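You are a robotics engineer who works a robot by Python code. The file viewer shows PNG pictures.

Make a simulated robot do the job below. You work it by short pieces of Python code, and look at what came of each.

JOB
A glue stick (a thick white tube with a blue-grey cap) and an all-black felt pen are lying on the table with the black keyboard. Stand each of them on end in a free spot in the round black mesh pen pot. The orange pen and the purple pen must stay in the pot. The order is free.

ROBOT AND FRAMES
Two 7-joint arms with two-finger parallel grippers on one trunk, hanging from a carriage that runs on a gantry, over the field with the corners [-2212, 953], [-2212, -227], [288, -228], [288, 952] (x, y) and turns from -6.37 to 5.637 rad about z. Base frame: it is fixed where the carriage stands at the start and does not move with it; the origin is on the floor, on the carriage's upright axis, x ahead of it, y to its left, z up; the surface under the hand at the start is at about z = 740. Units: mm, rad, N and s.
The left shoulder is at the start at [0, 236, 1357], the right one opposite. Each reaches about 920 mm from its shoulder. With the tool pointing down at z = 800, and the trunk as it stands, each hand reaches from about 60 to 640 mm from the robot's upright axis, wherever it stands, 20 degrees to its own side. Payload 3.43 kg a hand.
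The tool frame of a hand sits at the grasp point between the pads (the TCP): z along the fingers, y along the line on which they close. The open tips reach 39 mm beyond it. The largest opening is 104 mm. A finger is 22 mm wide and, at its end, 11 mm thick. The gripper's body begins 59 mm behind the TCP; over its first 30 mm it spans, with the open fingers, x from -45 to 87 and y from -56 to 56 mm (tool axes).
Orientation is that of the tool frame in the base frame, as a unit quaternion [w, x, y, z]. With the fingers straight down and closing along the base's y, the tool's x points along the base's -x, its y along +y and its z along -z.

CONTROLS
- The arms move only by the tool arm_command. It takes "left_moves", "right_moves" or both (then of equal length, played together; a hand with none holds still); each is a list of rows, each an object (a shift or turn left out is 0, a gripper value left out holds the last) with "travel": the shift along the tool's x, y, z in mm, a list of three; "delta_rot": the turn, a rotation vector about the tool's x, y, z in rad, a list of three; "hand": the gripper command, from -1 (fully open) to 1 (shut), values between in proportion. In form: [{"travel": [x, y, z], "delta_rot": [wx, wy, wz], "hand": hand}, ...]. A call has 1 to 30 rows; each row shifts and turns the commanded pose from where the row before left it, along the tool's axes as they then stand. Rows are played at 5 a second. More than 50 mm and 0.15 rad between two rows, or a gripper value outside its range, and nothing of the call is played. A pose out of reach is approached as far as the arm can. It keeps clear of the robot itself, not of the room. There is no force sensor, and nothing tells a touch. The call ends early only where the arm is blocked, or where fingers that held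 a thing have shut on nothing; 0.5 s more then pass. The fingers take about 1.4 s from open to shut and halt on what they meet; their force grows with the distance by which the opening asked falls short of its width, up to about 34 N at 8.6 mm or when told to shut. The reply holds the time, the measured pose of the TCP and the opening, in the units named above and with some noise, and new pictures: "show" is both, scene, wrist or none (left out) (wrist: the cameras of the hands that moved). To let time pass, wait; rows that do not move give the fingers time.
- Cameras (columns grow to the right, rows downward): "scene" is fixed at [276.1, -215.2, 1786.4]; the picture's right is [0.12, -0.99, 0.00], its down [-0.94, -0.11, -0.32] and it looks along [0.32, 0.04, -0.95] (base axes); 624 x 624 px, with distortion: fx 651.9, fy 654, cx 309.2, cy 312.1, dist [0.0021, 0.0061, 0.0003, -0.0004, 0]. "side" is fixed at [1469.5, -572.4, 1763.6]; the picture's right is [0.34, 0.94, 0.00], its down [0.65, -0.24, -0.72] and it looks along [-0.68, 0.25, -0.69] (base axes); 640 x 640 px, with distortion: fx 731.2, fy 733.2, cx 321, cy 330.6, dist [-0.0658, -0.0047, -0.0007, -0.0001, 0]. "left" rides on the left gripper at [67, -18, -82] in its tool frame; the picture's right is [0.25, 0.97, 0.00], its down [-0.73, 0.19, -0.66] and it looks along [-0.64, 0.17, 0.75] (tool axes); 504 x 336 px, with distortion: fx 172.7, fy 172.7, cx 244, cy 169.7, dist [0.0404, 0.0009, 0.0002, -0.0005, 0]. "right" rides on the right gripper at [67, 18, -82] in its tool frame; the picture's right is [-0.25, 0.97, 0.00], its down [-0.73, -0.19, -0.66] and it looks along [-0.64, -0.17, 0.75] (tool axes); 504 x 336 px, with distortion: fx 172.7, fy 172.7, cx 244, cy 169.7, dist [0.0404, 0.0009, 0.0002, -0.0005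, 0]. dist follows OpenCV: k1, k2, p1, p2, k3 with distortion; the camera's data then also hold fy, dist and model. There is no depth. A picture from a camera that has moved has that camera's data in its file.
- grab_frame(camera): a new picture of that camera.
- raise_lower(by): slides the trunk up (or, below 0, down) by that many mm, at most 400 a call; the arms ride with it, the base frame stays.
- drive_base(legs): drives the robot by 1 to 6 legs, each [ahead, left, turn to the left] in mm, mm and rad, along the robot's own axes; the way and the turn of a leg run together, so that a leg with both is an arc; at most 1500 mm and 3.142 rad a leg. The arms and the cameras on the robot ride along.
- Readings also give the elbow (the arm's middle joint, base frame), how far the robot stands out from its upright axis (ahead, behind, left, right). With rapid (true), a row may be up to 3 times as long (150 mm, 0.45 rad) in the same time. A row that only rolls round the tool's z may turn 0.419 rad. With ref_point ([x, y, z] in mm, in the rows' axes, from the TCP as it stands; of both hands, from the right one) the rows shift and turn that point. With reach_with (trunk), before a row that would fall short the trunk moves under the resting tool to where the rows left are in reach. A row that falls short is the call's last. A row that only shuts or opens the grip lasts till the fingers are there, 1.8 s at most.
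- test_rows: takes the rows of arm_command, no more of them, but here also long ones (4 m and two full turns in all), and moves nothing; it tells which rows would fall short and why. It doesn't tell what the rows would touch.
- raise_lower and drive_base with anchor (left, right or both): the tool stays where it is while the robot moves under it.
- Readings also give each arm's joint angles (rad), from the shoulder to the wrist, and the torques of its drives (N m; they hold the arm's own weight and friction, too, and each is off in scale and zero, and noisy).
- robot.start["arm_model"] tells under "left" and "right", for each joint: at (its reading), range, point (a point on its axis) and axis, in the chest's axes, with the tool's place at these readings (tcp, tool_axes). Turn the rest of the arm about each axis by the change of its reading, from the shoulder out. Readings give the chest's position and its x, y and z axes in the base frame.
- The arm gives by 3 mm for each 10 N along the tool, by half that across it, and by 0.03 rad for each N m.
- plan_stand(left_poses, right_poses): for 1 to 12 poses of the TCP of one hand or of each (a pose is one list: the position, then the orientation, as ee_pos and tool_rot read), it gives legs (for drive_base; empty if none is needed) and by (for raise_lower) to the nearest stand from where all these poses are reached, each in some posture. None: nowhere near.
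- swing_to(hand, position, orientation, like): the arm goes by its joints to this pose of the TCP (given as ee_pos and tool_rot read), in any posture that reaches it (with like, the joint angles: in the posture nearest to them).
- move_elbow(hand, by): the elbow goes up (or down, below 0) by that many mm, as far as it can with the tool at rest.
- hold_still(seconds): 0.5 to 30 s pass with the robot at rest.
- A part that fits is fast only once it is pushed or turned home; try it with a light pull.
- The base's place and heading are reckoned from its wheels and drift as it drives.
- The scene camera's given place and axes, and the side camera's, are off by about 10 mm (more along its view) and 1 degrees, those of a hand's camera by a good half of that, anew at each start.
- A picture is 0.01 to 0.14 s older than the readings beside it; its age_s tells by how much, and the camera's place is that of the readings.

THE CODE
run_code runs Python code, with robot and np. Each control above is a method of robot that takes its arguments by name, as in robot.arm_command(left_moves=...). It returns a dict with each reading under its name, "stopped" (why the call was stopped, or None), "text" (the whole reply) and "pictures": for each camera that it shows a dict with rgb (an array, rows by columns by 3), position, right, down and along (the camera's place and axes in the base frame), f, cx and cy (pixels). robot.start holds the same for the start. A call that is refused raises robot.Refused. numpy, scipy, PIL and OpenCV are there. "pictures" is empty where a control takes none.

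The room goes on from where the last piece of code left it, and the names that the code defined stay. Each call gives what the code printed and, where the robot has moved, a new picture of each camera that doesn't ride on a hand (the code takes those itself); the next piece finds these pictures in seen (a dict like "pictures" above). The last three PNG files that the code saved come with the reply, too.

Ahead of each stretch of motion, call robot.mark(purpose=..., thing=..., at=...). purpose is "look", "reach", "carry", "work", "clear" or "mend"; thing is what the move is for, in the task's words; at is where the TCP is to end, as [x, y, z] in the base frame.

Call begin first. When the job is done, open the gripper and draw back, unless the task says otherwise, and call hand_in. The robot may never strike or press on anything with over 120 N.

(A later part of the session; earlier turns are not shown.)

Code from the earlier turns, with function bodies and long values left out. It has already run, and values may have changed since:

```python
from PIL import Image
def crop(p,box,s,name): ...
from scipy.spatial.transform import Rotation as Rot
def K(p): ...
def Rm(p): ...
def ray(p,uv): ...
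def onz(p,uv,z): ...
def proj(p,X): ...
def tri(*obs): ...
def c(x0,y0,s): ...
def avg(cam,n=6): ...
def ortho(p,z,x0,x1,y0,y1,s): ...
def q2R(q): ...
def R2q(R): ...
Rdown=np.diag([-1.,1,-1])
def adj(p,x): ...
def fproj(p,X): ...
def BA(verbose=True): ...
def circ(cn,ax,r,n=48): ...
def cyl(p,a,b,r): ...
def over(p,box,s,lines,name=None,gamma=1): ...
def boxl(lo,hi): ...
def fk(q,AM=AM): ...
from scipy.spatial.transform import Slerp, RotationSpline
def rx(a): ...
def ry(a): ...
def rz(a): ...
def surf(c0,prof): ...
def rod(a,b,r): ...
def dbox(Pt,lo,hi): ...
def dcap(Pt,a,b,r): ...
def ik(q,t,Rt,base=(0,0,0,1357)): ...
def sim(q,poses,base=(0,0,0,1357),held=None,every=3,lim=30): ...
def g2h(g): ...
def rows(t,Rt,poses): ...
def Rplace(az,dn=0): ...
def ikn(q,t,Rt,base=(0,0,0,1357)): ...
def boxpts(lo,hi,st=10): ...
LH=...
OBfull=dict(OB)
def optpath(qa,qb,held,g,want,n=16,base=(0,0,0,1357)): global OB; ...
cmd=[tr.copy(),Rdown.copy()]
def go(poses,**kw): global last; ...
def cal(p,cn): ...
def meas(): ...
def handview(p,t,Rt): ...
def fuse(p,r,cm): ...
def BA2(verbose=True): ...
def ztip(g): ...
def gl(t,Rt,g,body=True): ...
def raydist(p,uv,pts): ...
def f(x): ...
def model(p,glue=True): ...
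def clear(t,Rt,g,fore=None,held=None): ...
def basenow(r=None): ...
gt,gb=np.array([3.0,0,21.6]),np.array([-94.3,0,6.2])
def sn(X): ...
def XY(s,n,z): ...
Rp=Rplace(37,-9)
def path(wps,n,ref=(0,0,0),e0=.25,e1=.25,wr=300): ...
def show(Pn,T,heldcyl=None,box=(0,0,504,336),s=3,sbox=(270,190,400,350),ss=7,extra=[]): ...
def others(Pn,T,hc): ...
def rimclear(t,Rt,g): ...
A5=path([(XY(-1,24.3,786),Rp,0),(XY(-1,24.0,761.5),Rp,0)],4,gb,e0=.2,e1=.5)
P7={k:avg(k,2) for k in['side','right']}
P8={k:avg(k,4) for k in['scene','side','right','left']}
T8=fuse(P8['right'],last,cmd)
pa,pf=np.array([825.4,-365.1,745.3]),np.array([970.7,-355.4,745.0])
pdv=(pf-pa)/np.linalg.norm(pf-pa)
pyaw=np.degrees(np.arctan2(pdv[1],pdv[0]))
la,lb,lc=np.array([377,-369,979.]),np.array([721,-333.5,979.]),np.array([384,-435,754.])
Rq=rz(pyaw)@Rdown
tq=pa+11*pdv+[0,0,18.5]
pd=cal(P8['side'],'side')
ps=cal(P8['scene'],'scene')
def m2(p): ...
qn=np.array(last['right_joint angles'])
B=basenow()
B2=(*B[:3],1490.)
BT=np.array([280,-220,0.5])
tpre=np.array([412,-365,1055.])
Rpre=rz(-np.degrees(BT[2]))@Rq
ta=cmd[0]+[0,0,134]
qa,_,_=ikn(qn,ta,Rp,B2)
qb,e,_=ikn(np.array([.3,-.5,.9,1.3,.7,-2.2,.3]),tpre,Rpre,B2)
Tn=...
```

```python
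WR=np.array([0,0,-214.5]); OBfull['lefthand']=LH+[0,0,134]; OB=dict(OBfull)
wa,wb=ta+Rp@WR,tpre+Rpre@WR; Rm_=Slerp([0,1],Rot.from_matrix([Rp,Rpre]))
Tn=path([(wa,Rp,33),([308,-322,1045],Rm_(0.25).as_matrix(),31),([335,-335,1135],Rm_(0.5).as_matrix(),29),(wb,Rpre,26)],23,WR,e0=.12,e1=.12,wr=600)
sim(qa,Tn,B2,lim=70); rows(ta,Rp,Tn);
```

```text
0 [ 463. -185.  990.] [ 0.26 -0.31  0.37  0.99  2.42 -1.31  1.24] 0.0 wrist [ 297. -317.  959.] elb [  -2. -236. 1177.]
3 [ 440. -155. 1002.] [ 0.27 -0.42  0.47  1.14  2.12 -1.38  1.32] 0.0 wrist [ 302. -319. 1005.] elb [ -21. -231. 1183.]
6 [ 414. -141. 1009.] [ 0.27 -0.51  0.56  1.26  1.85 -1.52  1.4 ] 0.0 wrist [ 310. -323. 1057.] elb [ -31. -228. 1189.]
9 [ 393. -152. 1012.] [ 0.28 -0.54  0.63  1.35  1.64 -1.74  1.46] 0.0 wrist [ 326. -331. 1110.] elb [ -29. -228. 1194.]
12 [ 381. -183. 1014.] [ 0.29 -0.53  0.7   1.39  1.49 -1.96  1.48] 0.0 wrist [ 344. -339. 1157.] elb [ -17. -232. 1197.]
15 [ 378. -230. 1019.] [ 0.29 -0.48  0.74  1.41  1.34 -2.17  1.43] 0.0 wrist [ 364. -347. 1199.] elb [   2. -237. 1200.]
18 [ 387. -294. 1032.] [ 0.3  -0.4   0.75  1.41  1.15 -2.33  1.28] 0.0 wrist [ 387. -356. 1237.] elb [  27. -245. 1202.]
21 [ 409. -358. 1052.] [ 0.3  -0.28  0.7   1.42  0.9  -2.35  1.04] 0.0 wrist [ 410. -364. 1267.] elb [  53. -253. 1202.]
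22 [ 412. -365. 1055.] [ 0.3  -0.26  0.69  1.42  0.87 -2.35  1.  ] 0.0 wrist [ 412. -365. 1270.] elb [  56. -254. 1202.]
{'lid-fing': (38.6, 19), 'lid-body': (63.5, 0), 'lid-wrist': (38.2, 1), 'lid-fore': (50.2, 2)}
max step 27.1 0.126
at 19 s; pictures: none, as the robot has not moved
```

```python
robot.mark(purpose='clear',thing='glue stick',at=ta.round().tolist())
last=robot.raise_lower(by=134); print(last['text'])
cmd[0]=ta.copy()
assert last['stopped'] is None and np.linalg.norm(np.array(last['right_ee_pos'])-ta)<6
tt=robot.test_rows(right_moves=rows(*cmd,Tn))['text']; print(tt)
assert tt=='every row is in reach'
robot.mark(purpose='reach',thing='black felt pen',at=tq.round().tolist())
go(Tn)
print(robot.grab_frame(camera='scene')['pictures']['scene']['position'])
```

```text
time_s: 21.2
left_ee_pos: [329.1, -22.2, 1241.0]
left_tool_rot: [0.001, 0.001, 1.0, 0.0]
left_finger_gap: 104.1
left_joint angles: [-0.665, -0.599, 1.655, 1.005, 1.292, -2.857, 1.957]
left_joint torques: [1.76, 14.55, 16.36, 7.36, -0.03, 0.02, -0.2]
left_elbow: [54.9, 194.2, 1310.7]
right_ee_pos: [465.4, -190.4, 986.1]
right_tool_rot: [-0.242, 0.616, 0.206, 0.721]
right_finger_gap: 32.6
right_joint angles: [0.269, -0.297, 0.375, 0.955, 2.456, -1.318, 1.23]
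right_joint torques: [-0.48, 6.94, 10.42, 8.9, 0.66, -0.21, 0.05]
right_elbow: [4.1, -238.6, 1176.8]
trunk travel left (down, up): [-504.0, 136.0]
robot x, y, heading: [-0.4, -3.6, 0.001]
stands out: [504.0, 161.0, 378.0, 380.0]
chest position: [-0.0, -0.7, 1490.9]
chest axes: [[1.0, 0.0, 0.0], [0.0, 1.0, 0.0], [0.0, 0.0, 1.0]]
max step 27.1 0.126
every row is in reach
max step 27.1 0.126
time_s: 26.3
left_ee_pos: [328.9, -22.2, 1241.1]
left_tool_rot: [0.0, 0.001, 1.0, 0.0]
left_finger_gap: 104.1
left_joint angles: [-0.663, -0.6, 1.656, 1.004, 1.293, -2.859, 1.957]
left_joint torques: [1.43, 14.99, 16.25, 7.4, -0.11, 0.09, -0.24]
left_elbow: [54.9, 194.2, 1310.7]
right_ee_pos: [410.1, -366.1, 1056.1]
right_tool_rot: [0.0, 0.214, 0.977, 0.001]
right_finger_gap: 27.0
right_joint angles: [0.307, -0.291, 0.744, 1.386, 0.859, -2.325, 0.983]
right_joint torques: [-0.88, 10.64, 13.86, 10.14, -0.12, 0.16, 0.05]
right_elbow: [54.6, -251.2, 1208.2]
right joints allow a turn about the tool's z of: [2.094, -4.014]
trunk travel left (down, up): [-504.0, 136.0]
robot x, y, heading: [-0.4, -3.6, 0.001]
stands out: [471.0, 161.0, 378.0, 429.0]
chest position: [-0.0, -0.7, 1490.9]
chest axes: [[1.0, 0.0, 0.0], [0.0, 1.0, 0.0], [0.0, 0.0, 1.0]]
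err [-1.9 -1.1  1.1] [ 0.11 -0.02  0.12]
[ 276.1 -215.2 1786.4]
at 26 s; pictures: scene, side
```

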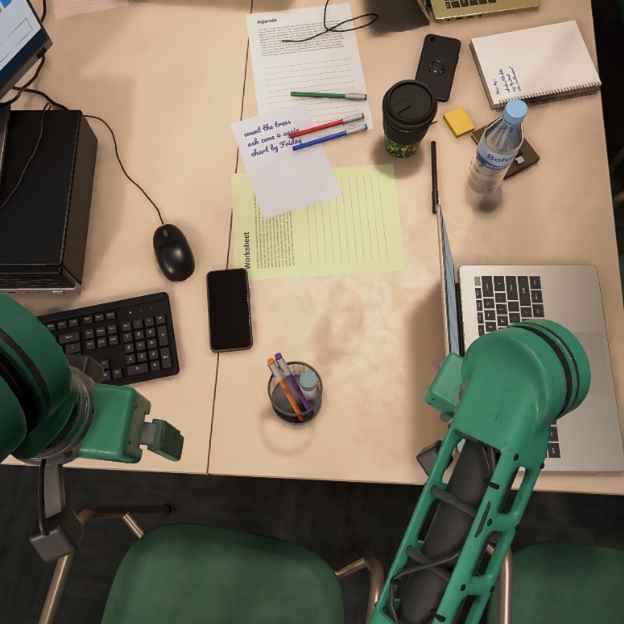

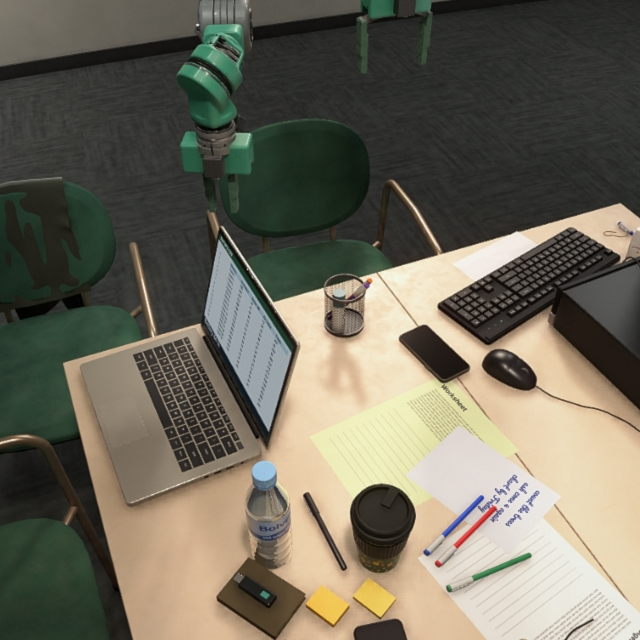

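```python
P9={k:avg(k,5) for k in['scene','side','right','left']}; T9=fuse(P9['right'],last,cmd); last9=last
def leg(dx,dy,th):
    v=rz(-np.degrees(th/2))[:2,:2]@np.array([dx,dy])*((th/2)/np.sin(th/2) if th else 1); return [float(v[0]),float(v[1]),float(th)]
lg=leg(280,-216,0.5); print(lg)
last=robot.drive_base(legs=[lg]); print(last['text'])
P10={k:avg(k,4) for k in['side','right']}
t,Rt,g=meas(); T10=fuse(P10['right'],last,(t,Rt))
pr=cal(handview(P10['right'],*T10),'right'); pd=cal(P10['side'],'side')
over(pr,(0,0,504,336),3,m2(pr),'a.png',.7); over(pd,(190,210,430,610),3,m2(pd)+gl(*T10,g),'b.png',.7)
```

```text
tcp ests [[410.3, -365.7, 1055.4], [410.1, -366.1, 1056.1], [412.0, -365.0, 1055.0]]
[220.1422155252158, -281.48113769088076, 0.5]
time_s: 28.8
left_ee_pos: [576.8, -70.7, 1239.1]
left_tool_rot: [0.0, -0.248, 0.969, 0.0]
left_finger_gap: 104.1
left_joint angles: [-0.663, -0.6, 1.656, 1.004, 1.293, -2.859, 1.957]
left_joint torques: [1.33, 15.21, 15.96, 7.57, -0.16, 0.12, -0.24]
left_elbow: [230.8, -10.5, 1313.0]
right_ee_pos: [814.0, -332.3, 1055.6]
right_tool_rot: [-0.001, -0.033, 0.999, 0.001]
right_finger_gap: 27.0
right_joint angles: [0.307, -0.291, 0.744, 1.384, 0.859, -2.323, 0.984]
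right_joint torques: [-0.44, 11.09, 13.94, 10.01, -0.06, 0.1, 0.0]
right_elbow: [449.2, -405.2, 1203.4]
trunk travel left (down, up): [-504.0, 136.0]
robot x, y, heading: [280.5, -209.8, 0.502]
stands out: [472.0, 161.0, 378.0, 429.0]
chest position: [278.2, -208.1, 1491.5]
chest axes: [[0.8775, 0.4796, 0.0001], [-0.4796, 0.8775, 0.0], [-0.0001, 0.0, 1.0]]
tcp ests [[813.1, -332.7, 1055.1], [814.0, -332.3, 1055.6], [814.0, -332.3, 1055.6]]
at 29 s; pictures: scene, side, a.png, b.png
```

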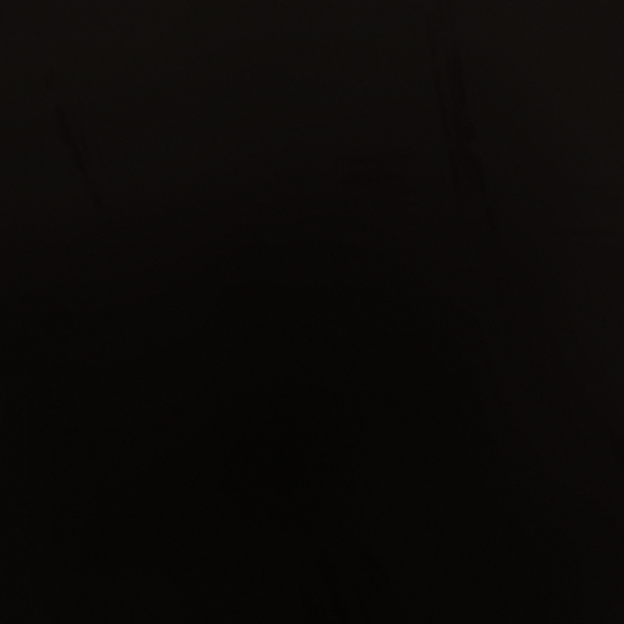

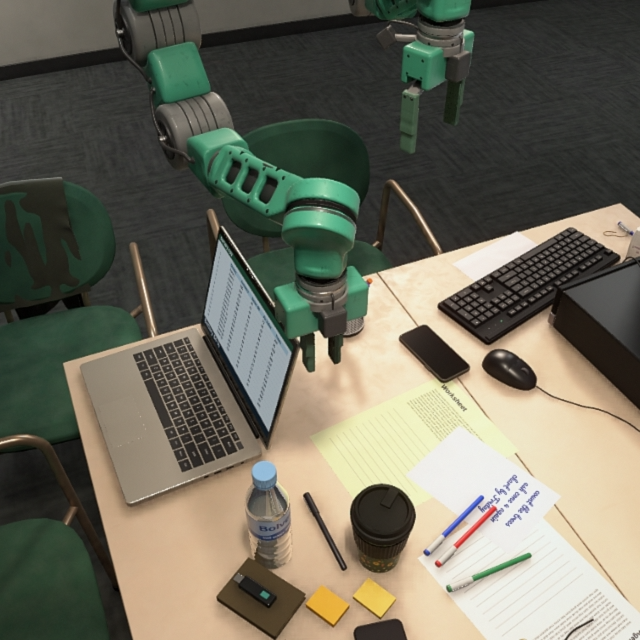

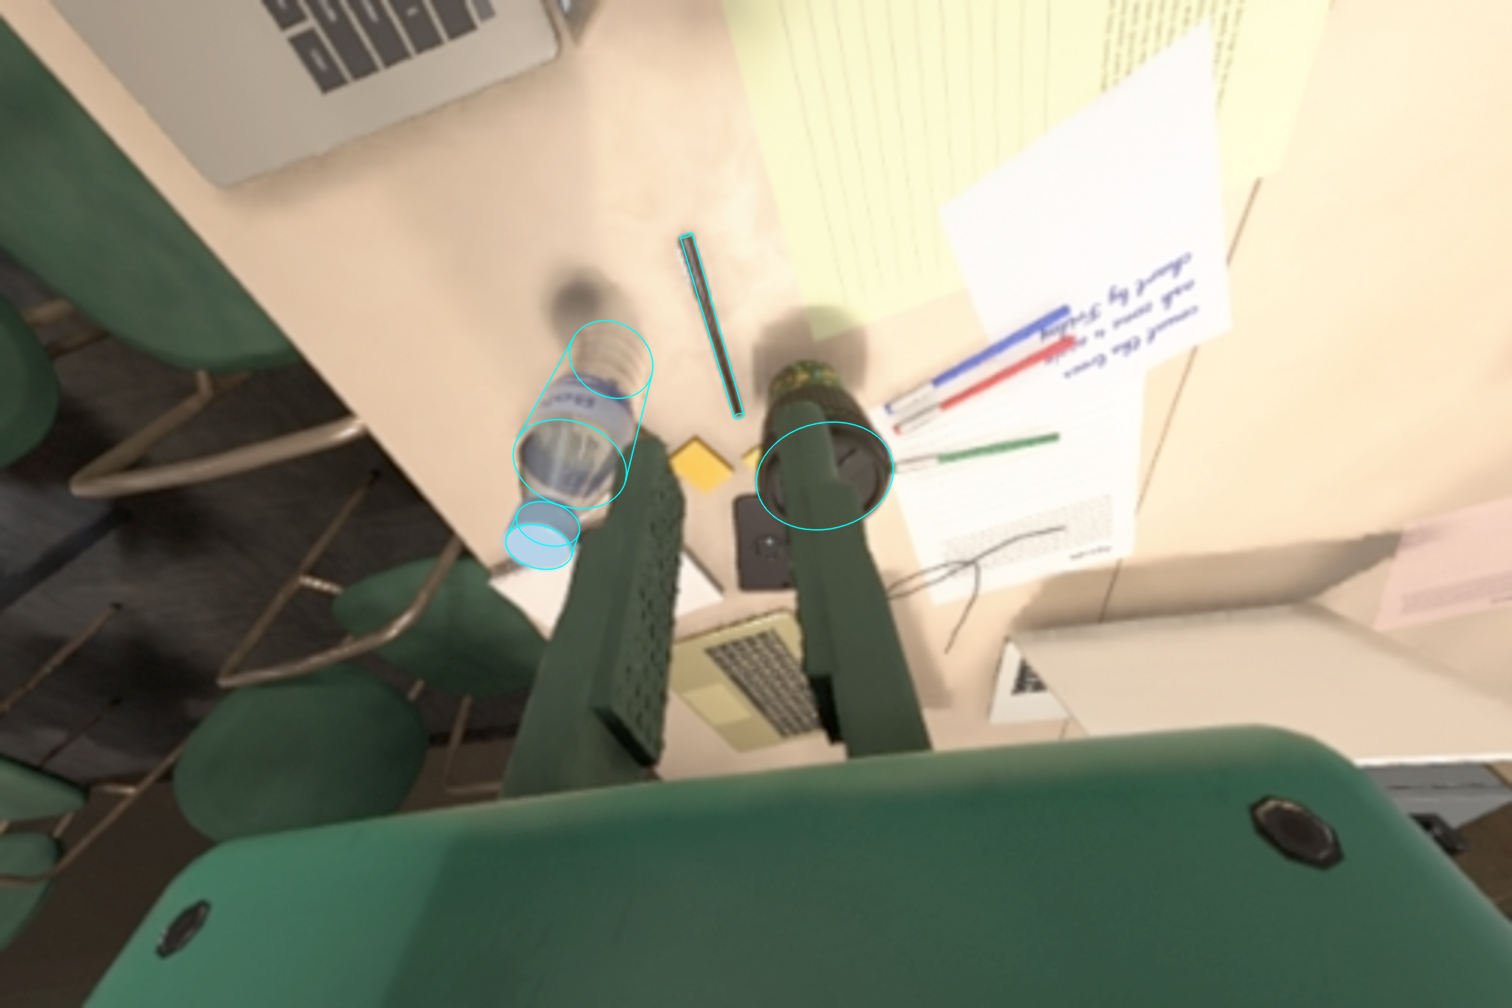

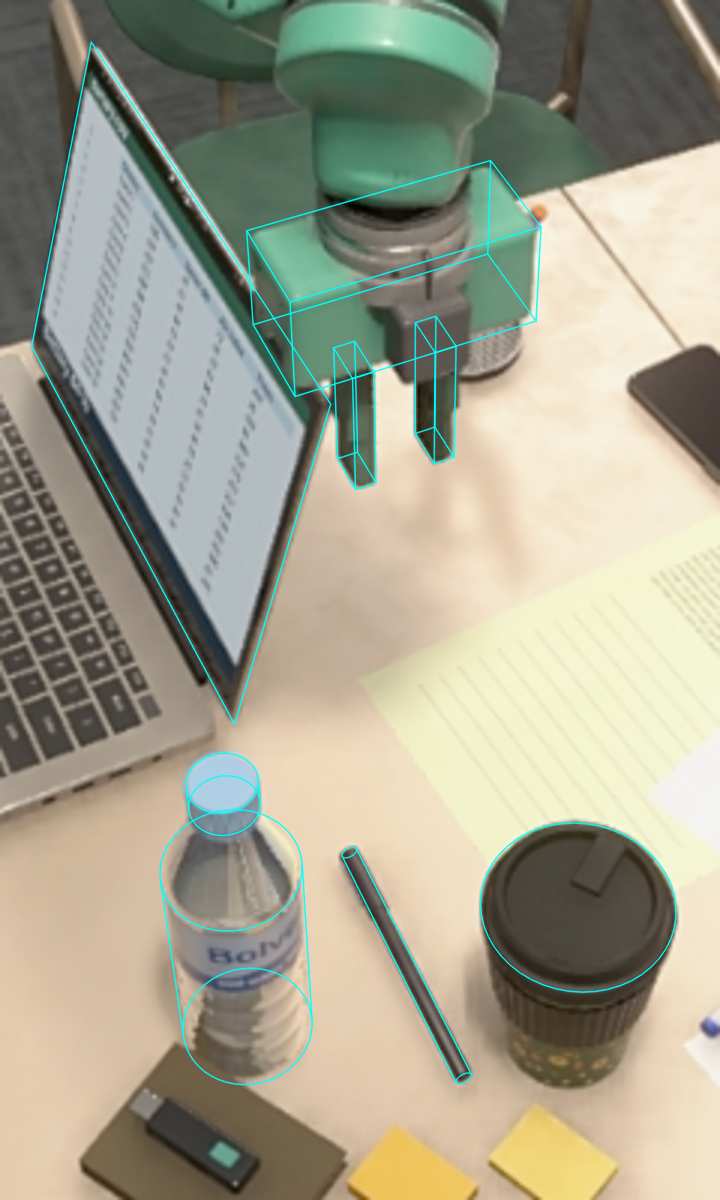

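```python
cmd=[T10[0].copy(),T10[1].copy()]
tq=pa+11*pdv+[0,-0.5,19]
D1=path([(cmd[0],cmd[1],26),([838,-352,965],Rq,24),([840,-360,880],Rq,22),([tq[0]+.5,tq[1]+.5,795],Rq,22)],12,e0=.25,e1=.4)
sim(np.array(last['right_joint angles']),D1+[(tq,Rq,22)],basenow(),every=4,lim=40)
tt=robot.test_rows(right_moves=rows(*cmd,D1+[(tq-[0,0,3],Rq,22)]))['text']; print(tt)
assert tt=='every row is in reach'
go(D1)
P11={k:avg(k,4) for k in['side','right','left']}; T11=fuse(P11['right'],last,cmd); g=last['right_finger_gap']
pr=cal(handview(P11['right'],*T11),'right'); pd=cal(P11['side'],'side')
over(pr,(0,0,504,336),3,m2(pr)+gl(*T11,g,False),'a.png',.7); over(pd,(190,260,430,610),4,m2(pd)+gl(*T11,g),'b.png',.7)
over(pr,(185,80,315,240),8,[],'c.png',.6)
sim(np.array(last['right_joint angles']),[(cmd[0],Rq,22),(tq,Rq,22)],basenow(),every=1,lim=40)
```

```text
0 [ 817. -335. 1048.] [ 0.31 -0.28  0.72  1.37  0.84 -2.3   0.96] 0.0 wrist [ 817. -335. 1263.] elb [ 449. -404. 1206.]
4 [ 839. -354.  947.] [ 0.36 -0.12  0.5   1.2   0.62 -1.93  0.69] 0.0 wrist [ 839. -354. 1161.] elb [ 465. -405. 1195.]
8 [ 839. -363.  832.] [ 0.38  0.07  0.27  0.94  0.44 -1.52  0.49] 0.0 wrist [ 839. -363. 1047.] elb [ 491. -403. 1190.]
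12 [ 836. -365.  764.] [ 0.39  0.29  0.08  0.67  0.34 -1.23  0.39] 0.0 wrist [ 836. -365.  979.] elb [ 531. -399. 1200.]
{'lid-cam': (17.5, 12), 'lid-fore': (30.1, 12), 'bottle-body': (13.4, 9), 'bottle-wrist': (32.9, 12)}
max step 33.7 0.001
every row is in reach
max step 30.2 0.001
time_s: 31.7
left_ee_pos: [577.1, -70.8, 1239.1]
left_tool_rot: [0.0, -0.248, 0.969, 0.0]
left_finger_gap: 104.1
left_joint angles: [-0.663, -0.6, 1.656, 1.004, 1.293, -2.859, 1.957]
left_joint torques: [1.46, 15.25, 16.26, 7.37, -0.11, 0.07, -0.22]
left_elbow: [230.8, -10.5, 1313.0]
right_ee_pos: [836.1, -365.6, 796.7]
right_tool_rot: [-0.001, -0.033, 0.999, 0.001]
right_finger_gap: 23.6
right_joint angles: [0.387, 0.155, 0.208, 0.806, 0.394, -1.381, 0.436]
right_joint torques: [-0.63, 13.53, 12.58, 8.99, -0.07, 0.1, 0.04]
right_elbow: [506.9, -403.8, 1193.0]
right joints allow a turn about the tool's z of: [2.618, -3.316]
trunk travel left (down, up): [-504.0, 136.0]
robot x, y, heading: [281.0, -210.0, 0.502]
stands out: [464.0, 161.0, 378.0, 466.0]
chest position: [278.5, -208.4, 1491.5]
chest axes: [[0.8774, 0.4798, -0.0001], [-0.4798, 0.8774, 0.0], [0.0001, 0.0, 1.0]]
err [-0.8 -1.2  1.7] [ 0.11  0.12 -0.04]
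tcp ests [[836.9, -364.6, 796.2], [836.1, -365.6, 796.7], [836.9, -364.4, 795.0]]
0 [ 837. -364.  795.] [ 0.39  0.16  0.2   0.8   0.39 -1.37  0.44] 0.0 wrist [ 837. -364. 1010.] elb [ 508. -402. 1194.]
1 [ 836. -365.  764.] [ 0.39  0.28  0.1   0.66  0.34 -1.23  0.39] 0.0 wrist [ 836. -365.  979.] elb [ 532. -399. 1201.]
{'lid-cam': (17.5, 1), 'lid-fore': (30.3, 1), 'bottle-body': (13.8, 0), 'bottle-wrist': (32.9, 1)}
at 32 s; pictures: scene, side, a.png, b.png, c.png
```

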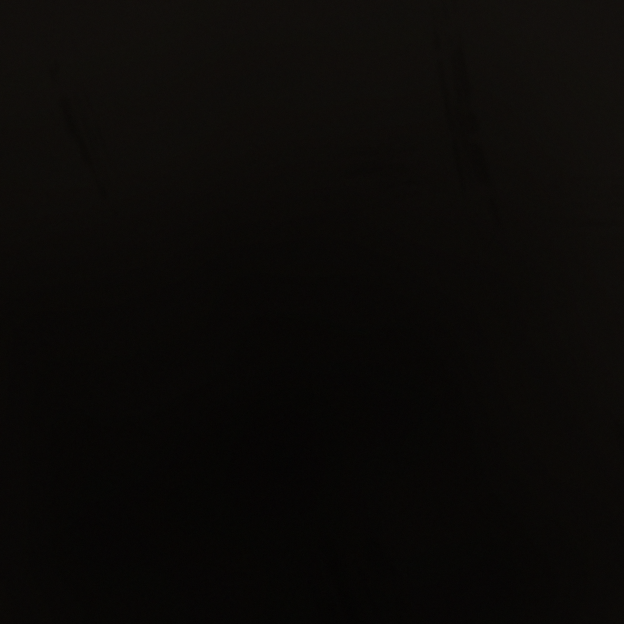

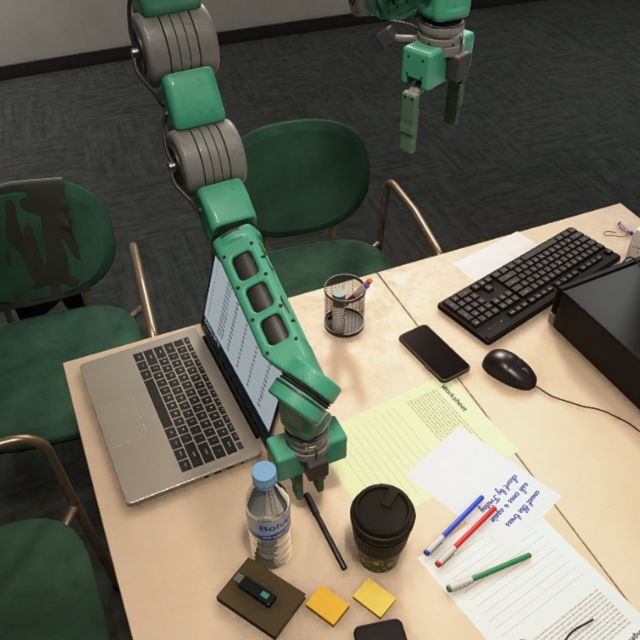

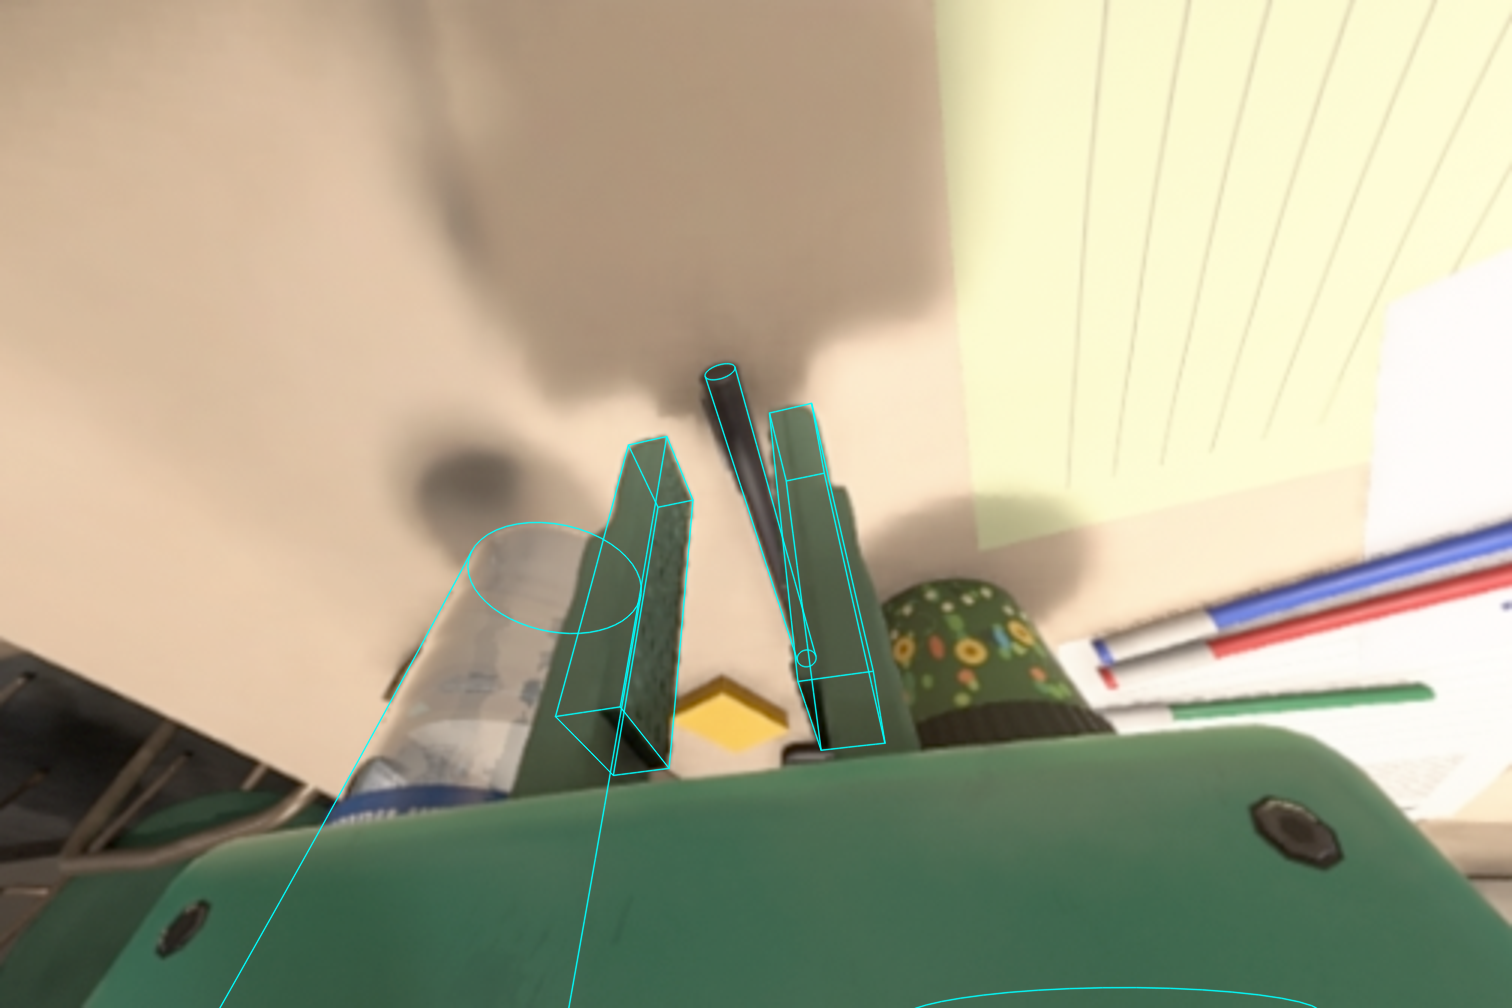

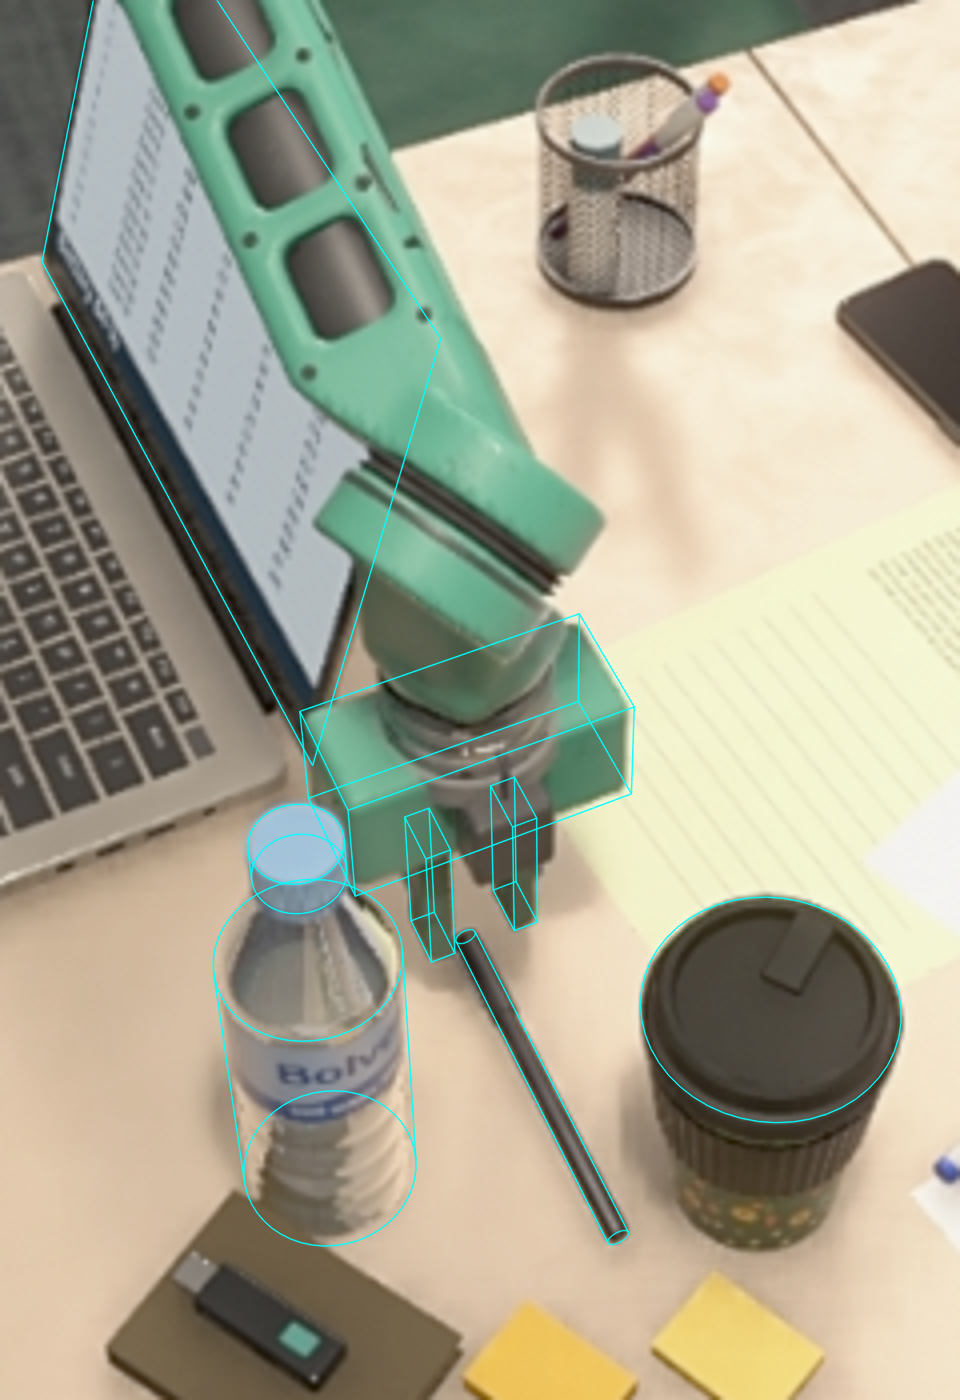

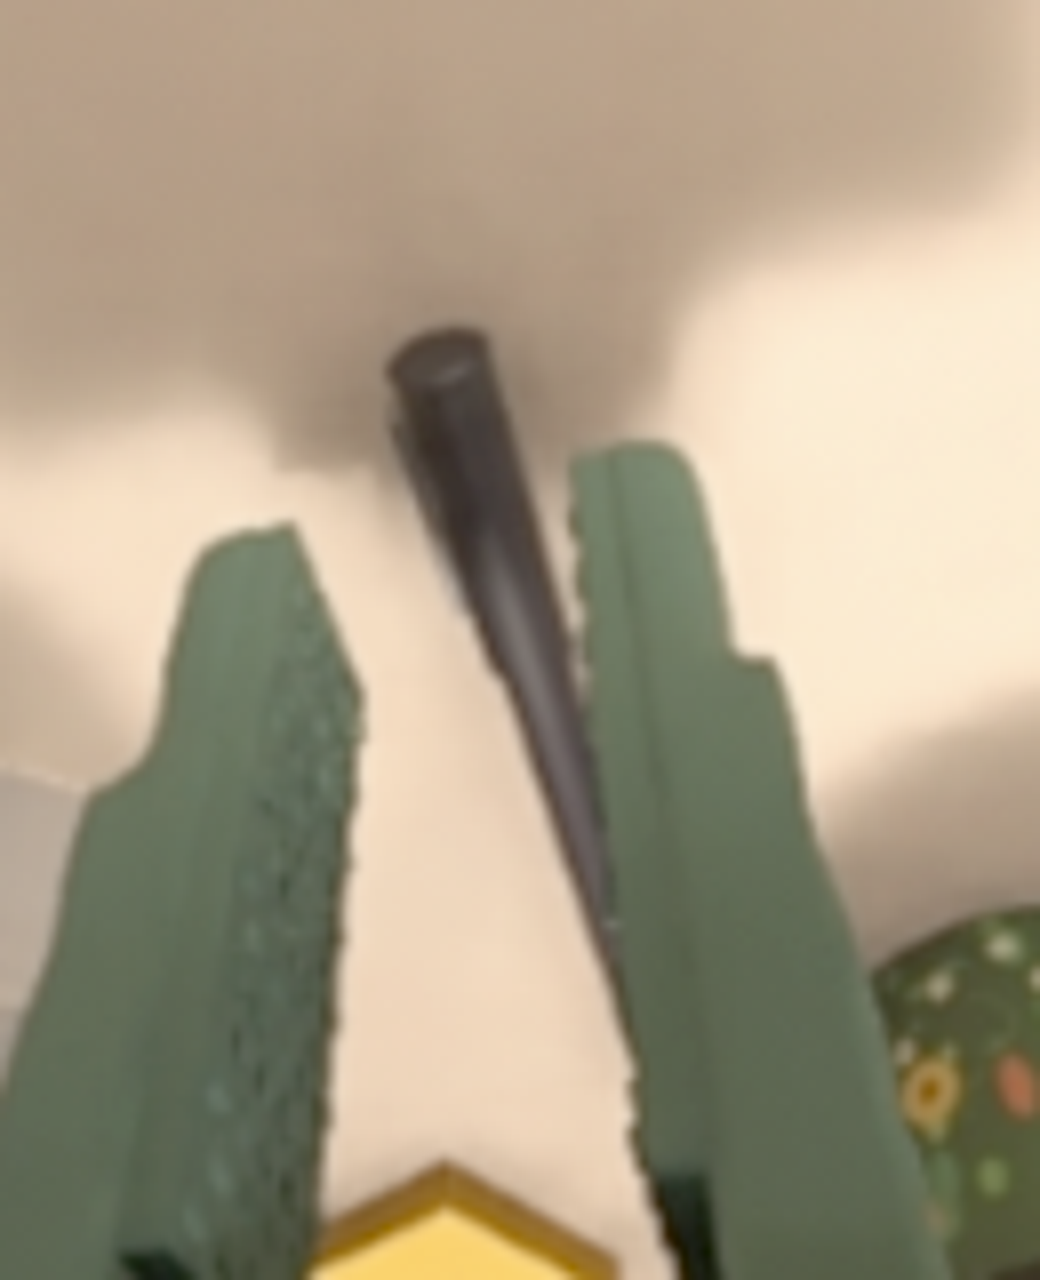

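```python
tq=np.array([836.6,-364.8,762.8])
D2=path([(cmd[0],Rq,19),(tq,Rq,19)],5,e0=.2,e1=.6)
go(D2+[(tq,Rq,0)])
P12={k:avg(k,4) for k in['side','right']}; T12=fuse(P12['right'],last,cmd); g=last['right_finger_gap']
pr=cal(handview(P12['right'],*T12),'right'); pd=cal(P12['side'],'side')
Image.fromarray(np.hstack([over(pr,(185,100,315,260),6,l,gamma=.6) for l in(m2(pr)[:4]+gl(*T12,g,False),[])])).save('a.png'); over(pd,(240,420,400,600),6,m2(pd)[:4]+gl(*T12,g),'b.png',.7)
print((np.array([pa,pf])-T12[0])@T12[1])
```

```text
max step 9.5 0.0
time_s: 33.9
left_ee_pos: [577.1, -70.8, 1239.1]
left_tool_rot: [0.0, -0.248, 0.969, 0.0]
left_finger_gap: 104.1
left_joint angles: [-0.663, -0.6, 1.656, 1.004, 1.293, -2.859, 1.957]
left_joint torques: [1.46, 14.92, 16.06, 7.43, -0.13, 0.12, -0.24]
left_elbow: [230.8, -10.5, 1313.0]
right_ee_pos: [837.9, -365.6, 762.8]
right_tool_rot: [-0.001, -0.033, 0.999, 0.001]
right_finger_gap: 13.2
right_joint angles: [0.389, 0.295, 0.099, 0.642, 0.339, -1.22, 0.38]
right_joint torques: [-0.5, 14.94, 11.56, 7.88, -0.01, 0.08, -0.02]
right_elbow: [532.2, -397.8, 1200.6]
right joints allow a turn about the tool's z of: [2.618, -3.316]
trunk travel left (down, up): [-504.0, 136.0]
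robot x, y, heading: [281.0, -210.0, 0.502]
stands out: [469.0, 161.0, 378.0, 467.0]
chest position: [278.6, -208.4, 1491.5]
chest axes: [[0.8773, 0.4799, 0.0], [-0.4799, 0.8773, 0.0], [0.0, 0.0, 1.0]]
err [ 1.3 -0.8  0. ] [ 0.11  0.12 -0.04]
tcp ests [[838.2, -365.5, 762.4], [837.9, -365.6, 762.8], [836.6, -364.8, 762.8]]
[[  12.10764211    0.9765481    17.3771446 ]
 [-133.5160087     1.09069739   17.47356349]]
at 34 s; pictures: scene, side, a.png, b.png
```

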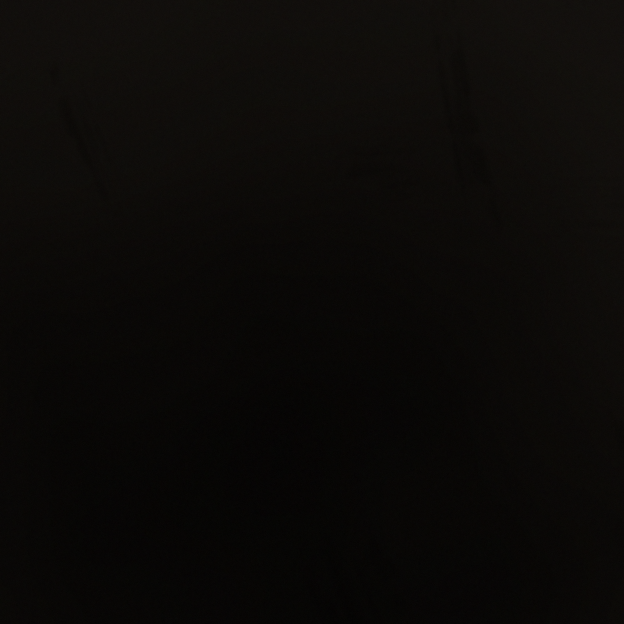

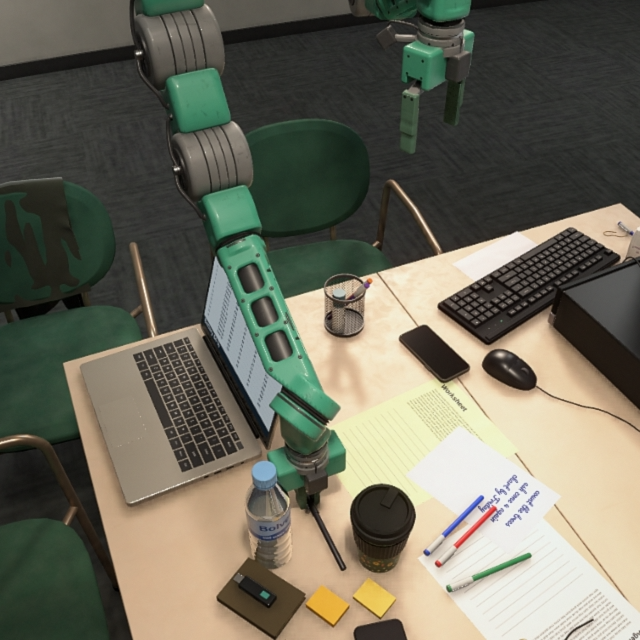

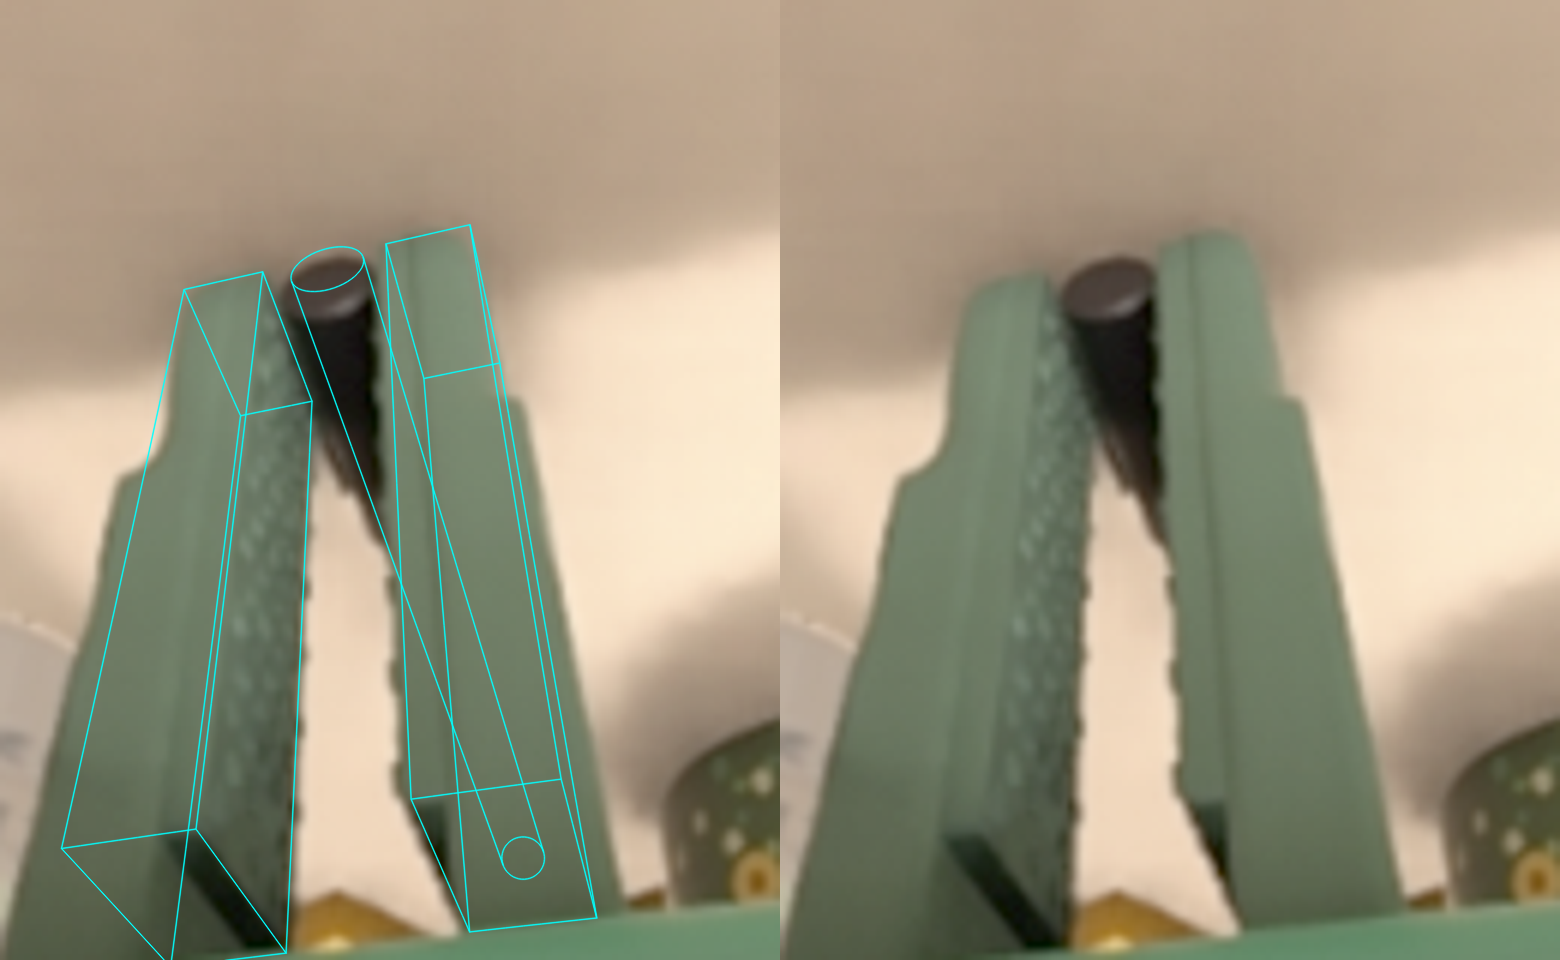

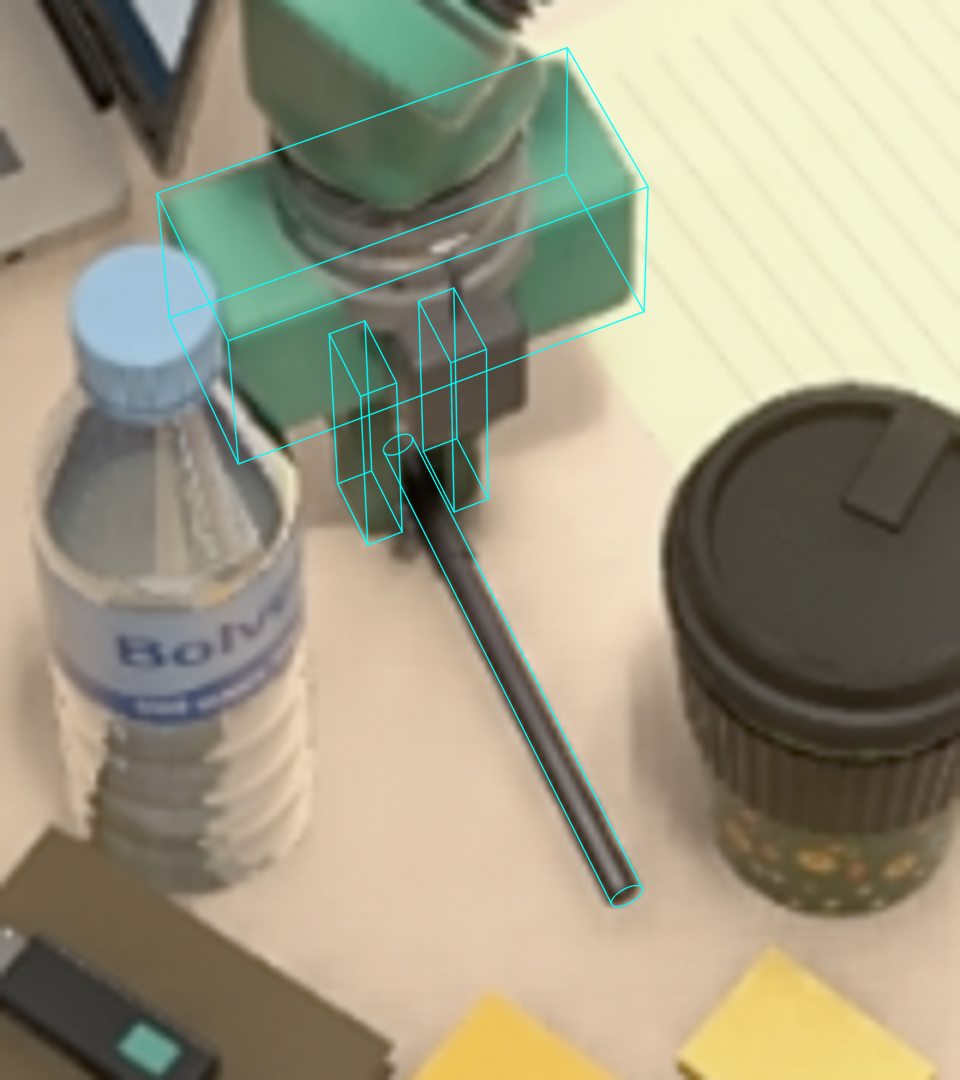

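```python
pt_,pb_=np.array([11,1.2,17.]),np.array([-134.5,1.0,17.5]); heldp=(pt_-[25,0,0],pb_,4.5)
Rl=rz(-3)@Rq
U=path([(cmd[0],Rq,0),([837.5,-364.5,830],Rl,0),([839,-361,910],Rl,0),([836,-350,975],Rl,0),([820,-332,1035],Rl,0)],12,e0=.3,e1=.25)
qn=np.array(last['right_joint angles']); B=basenow()
qU=sim(qn,[(t,R_,13) for t,R_,g in U],B,held=heldp,every=20,lim=40)
dv=np.array([-325,155,0.])
for u in np.linspace(0,1,9): print({k:round(v) for k,v in clear(U[-1][0]+dv*u,Rl,13,held=heldp).items() if v<70},end=' ')
ps=cal(P9['scene'],'scene'); pd=cal(P9['side'],'side'); pr9=cal(handview(P9['right'],*T9),'right')
over(ps,(255,340,335,430),11,[],'a.png',.7); over(pd,(310,262,385,345),11,[],'b.png',.7); over(pr9,(260,40,460,200),6,[],'c.png',.7)
```

```text
0 [ 837. -365.  770.] [ 0.39  0.26  0.13  0.68  0.35 -1.25  0.4 ] 0.0 wrist [ 837. -365.  984.] elb [ 527. -400. 1199.]
11 [ 820. -332. 1035.] [ 0.31 -0.28  0.74  1.32  0.79 -2.23  0.97] 0.0 wrist [ 820. -332. 1249.] elb [ 451. -404. 1208.]
{'lid-cam': (17.9, 0), 'lid-fore': (32.4, 0), 'bottle-body': (13.9, 0), 'bottle-wrist': (33.4, 0), 'cup-held': (12.9, 4)}
{} {'lid-fing': 58} {'lid-fing': 39, 'lid-held': 60} {'lid-fing': 51, 'lid-held': 66} {} {} {} {} {}
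at 34 s; pictures: a.png, b.png, c.png
```

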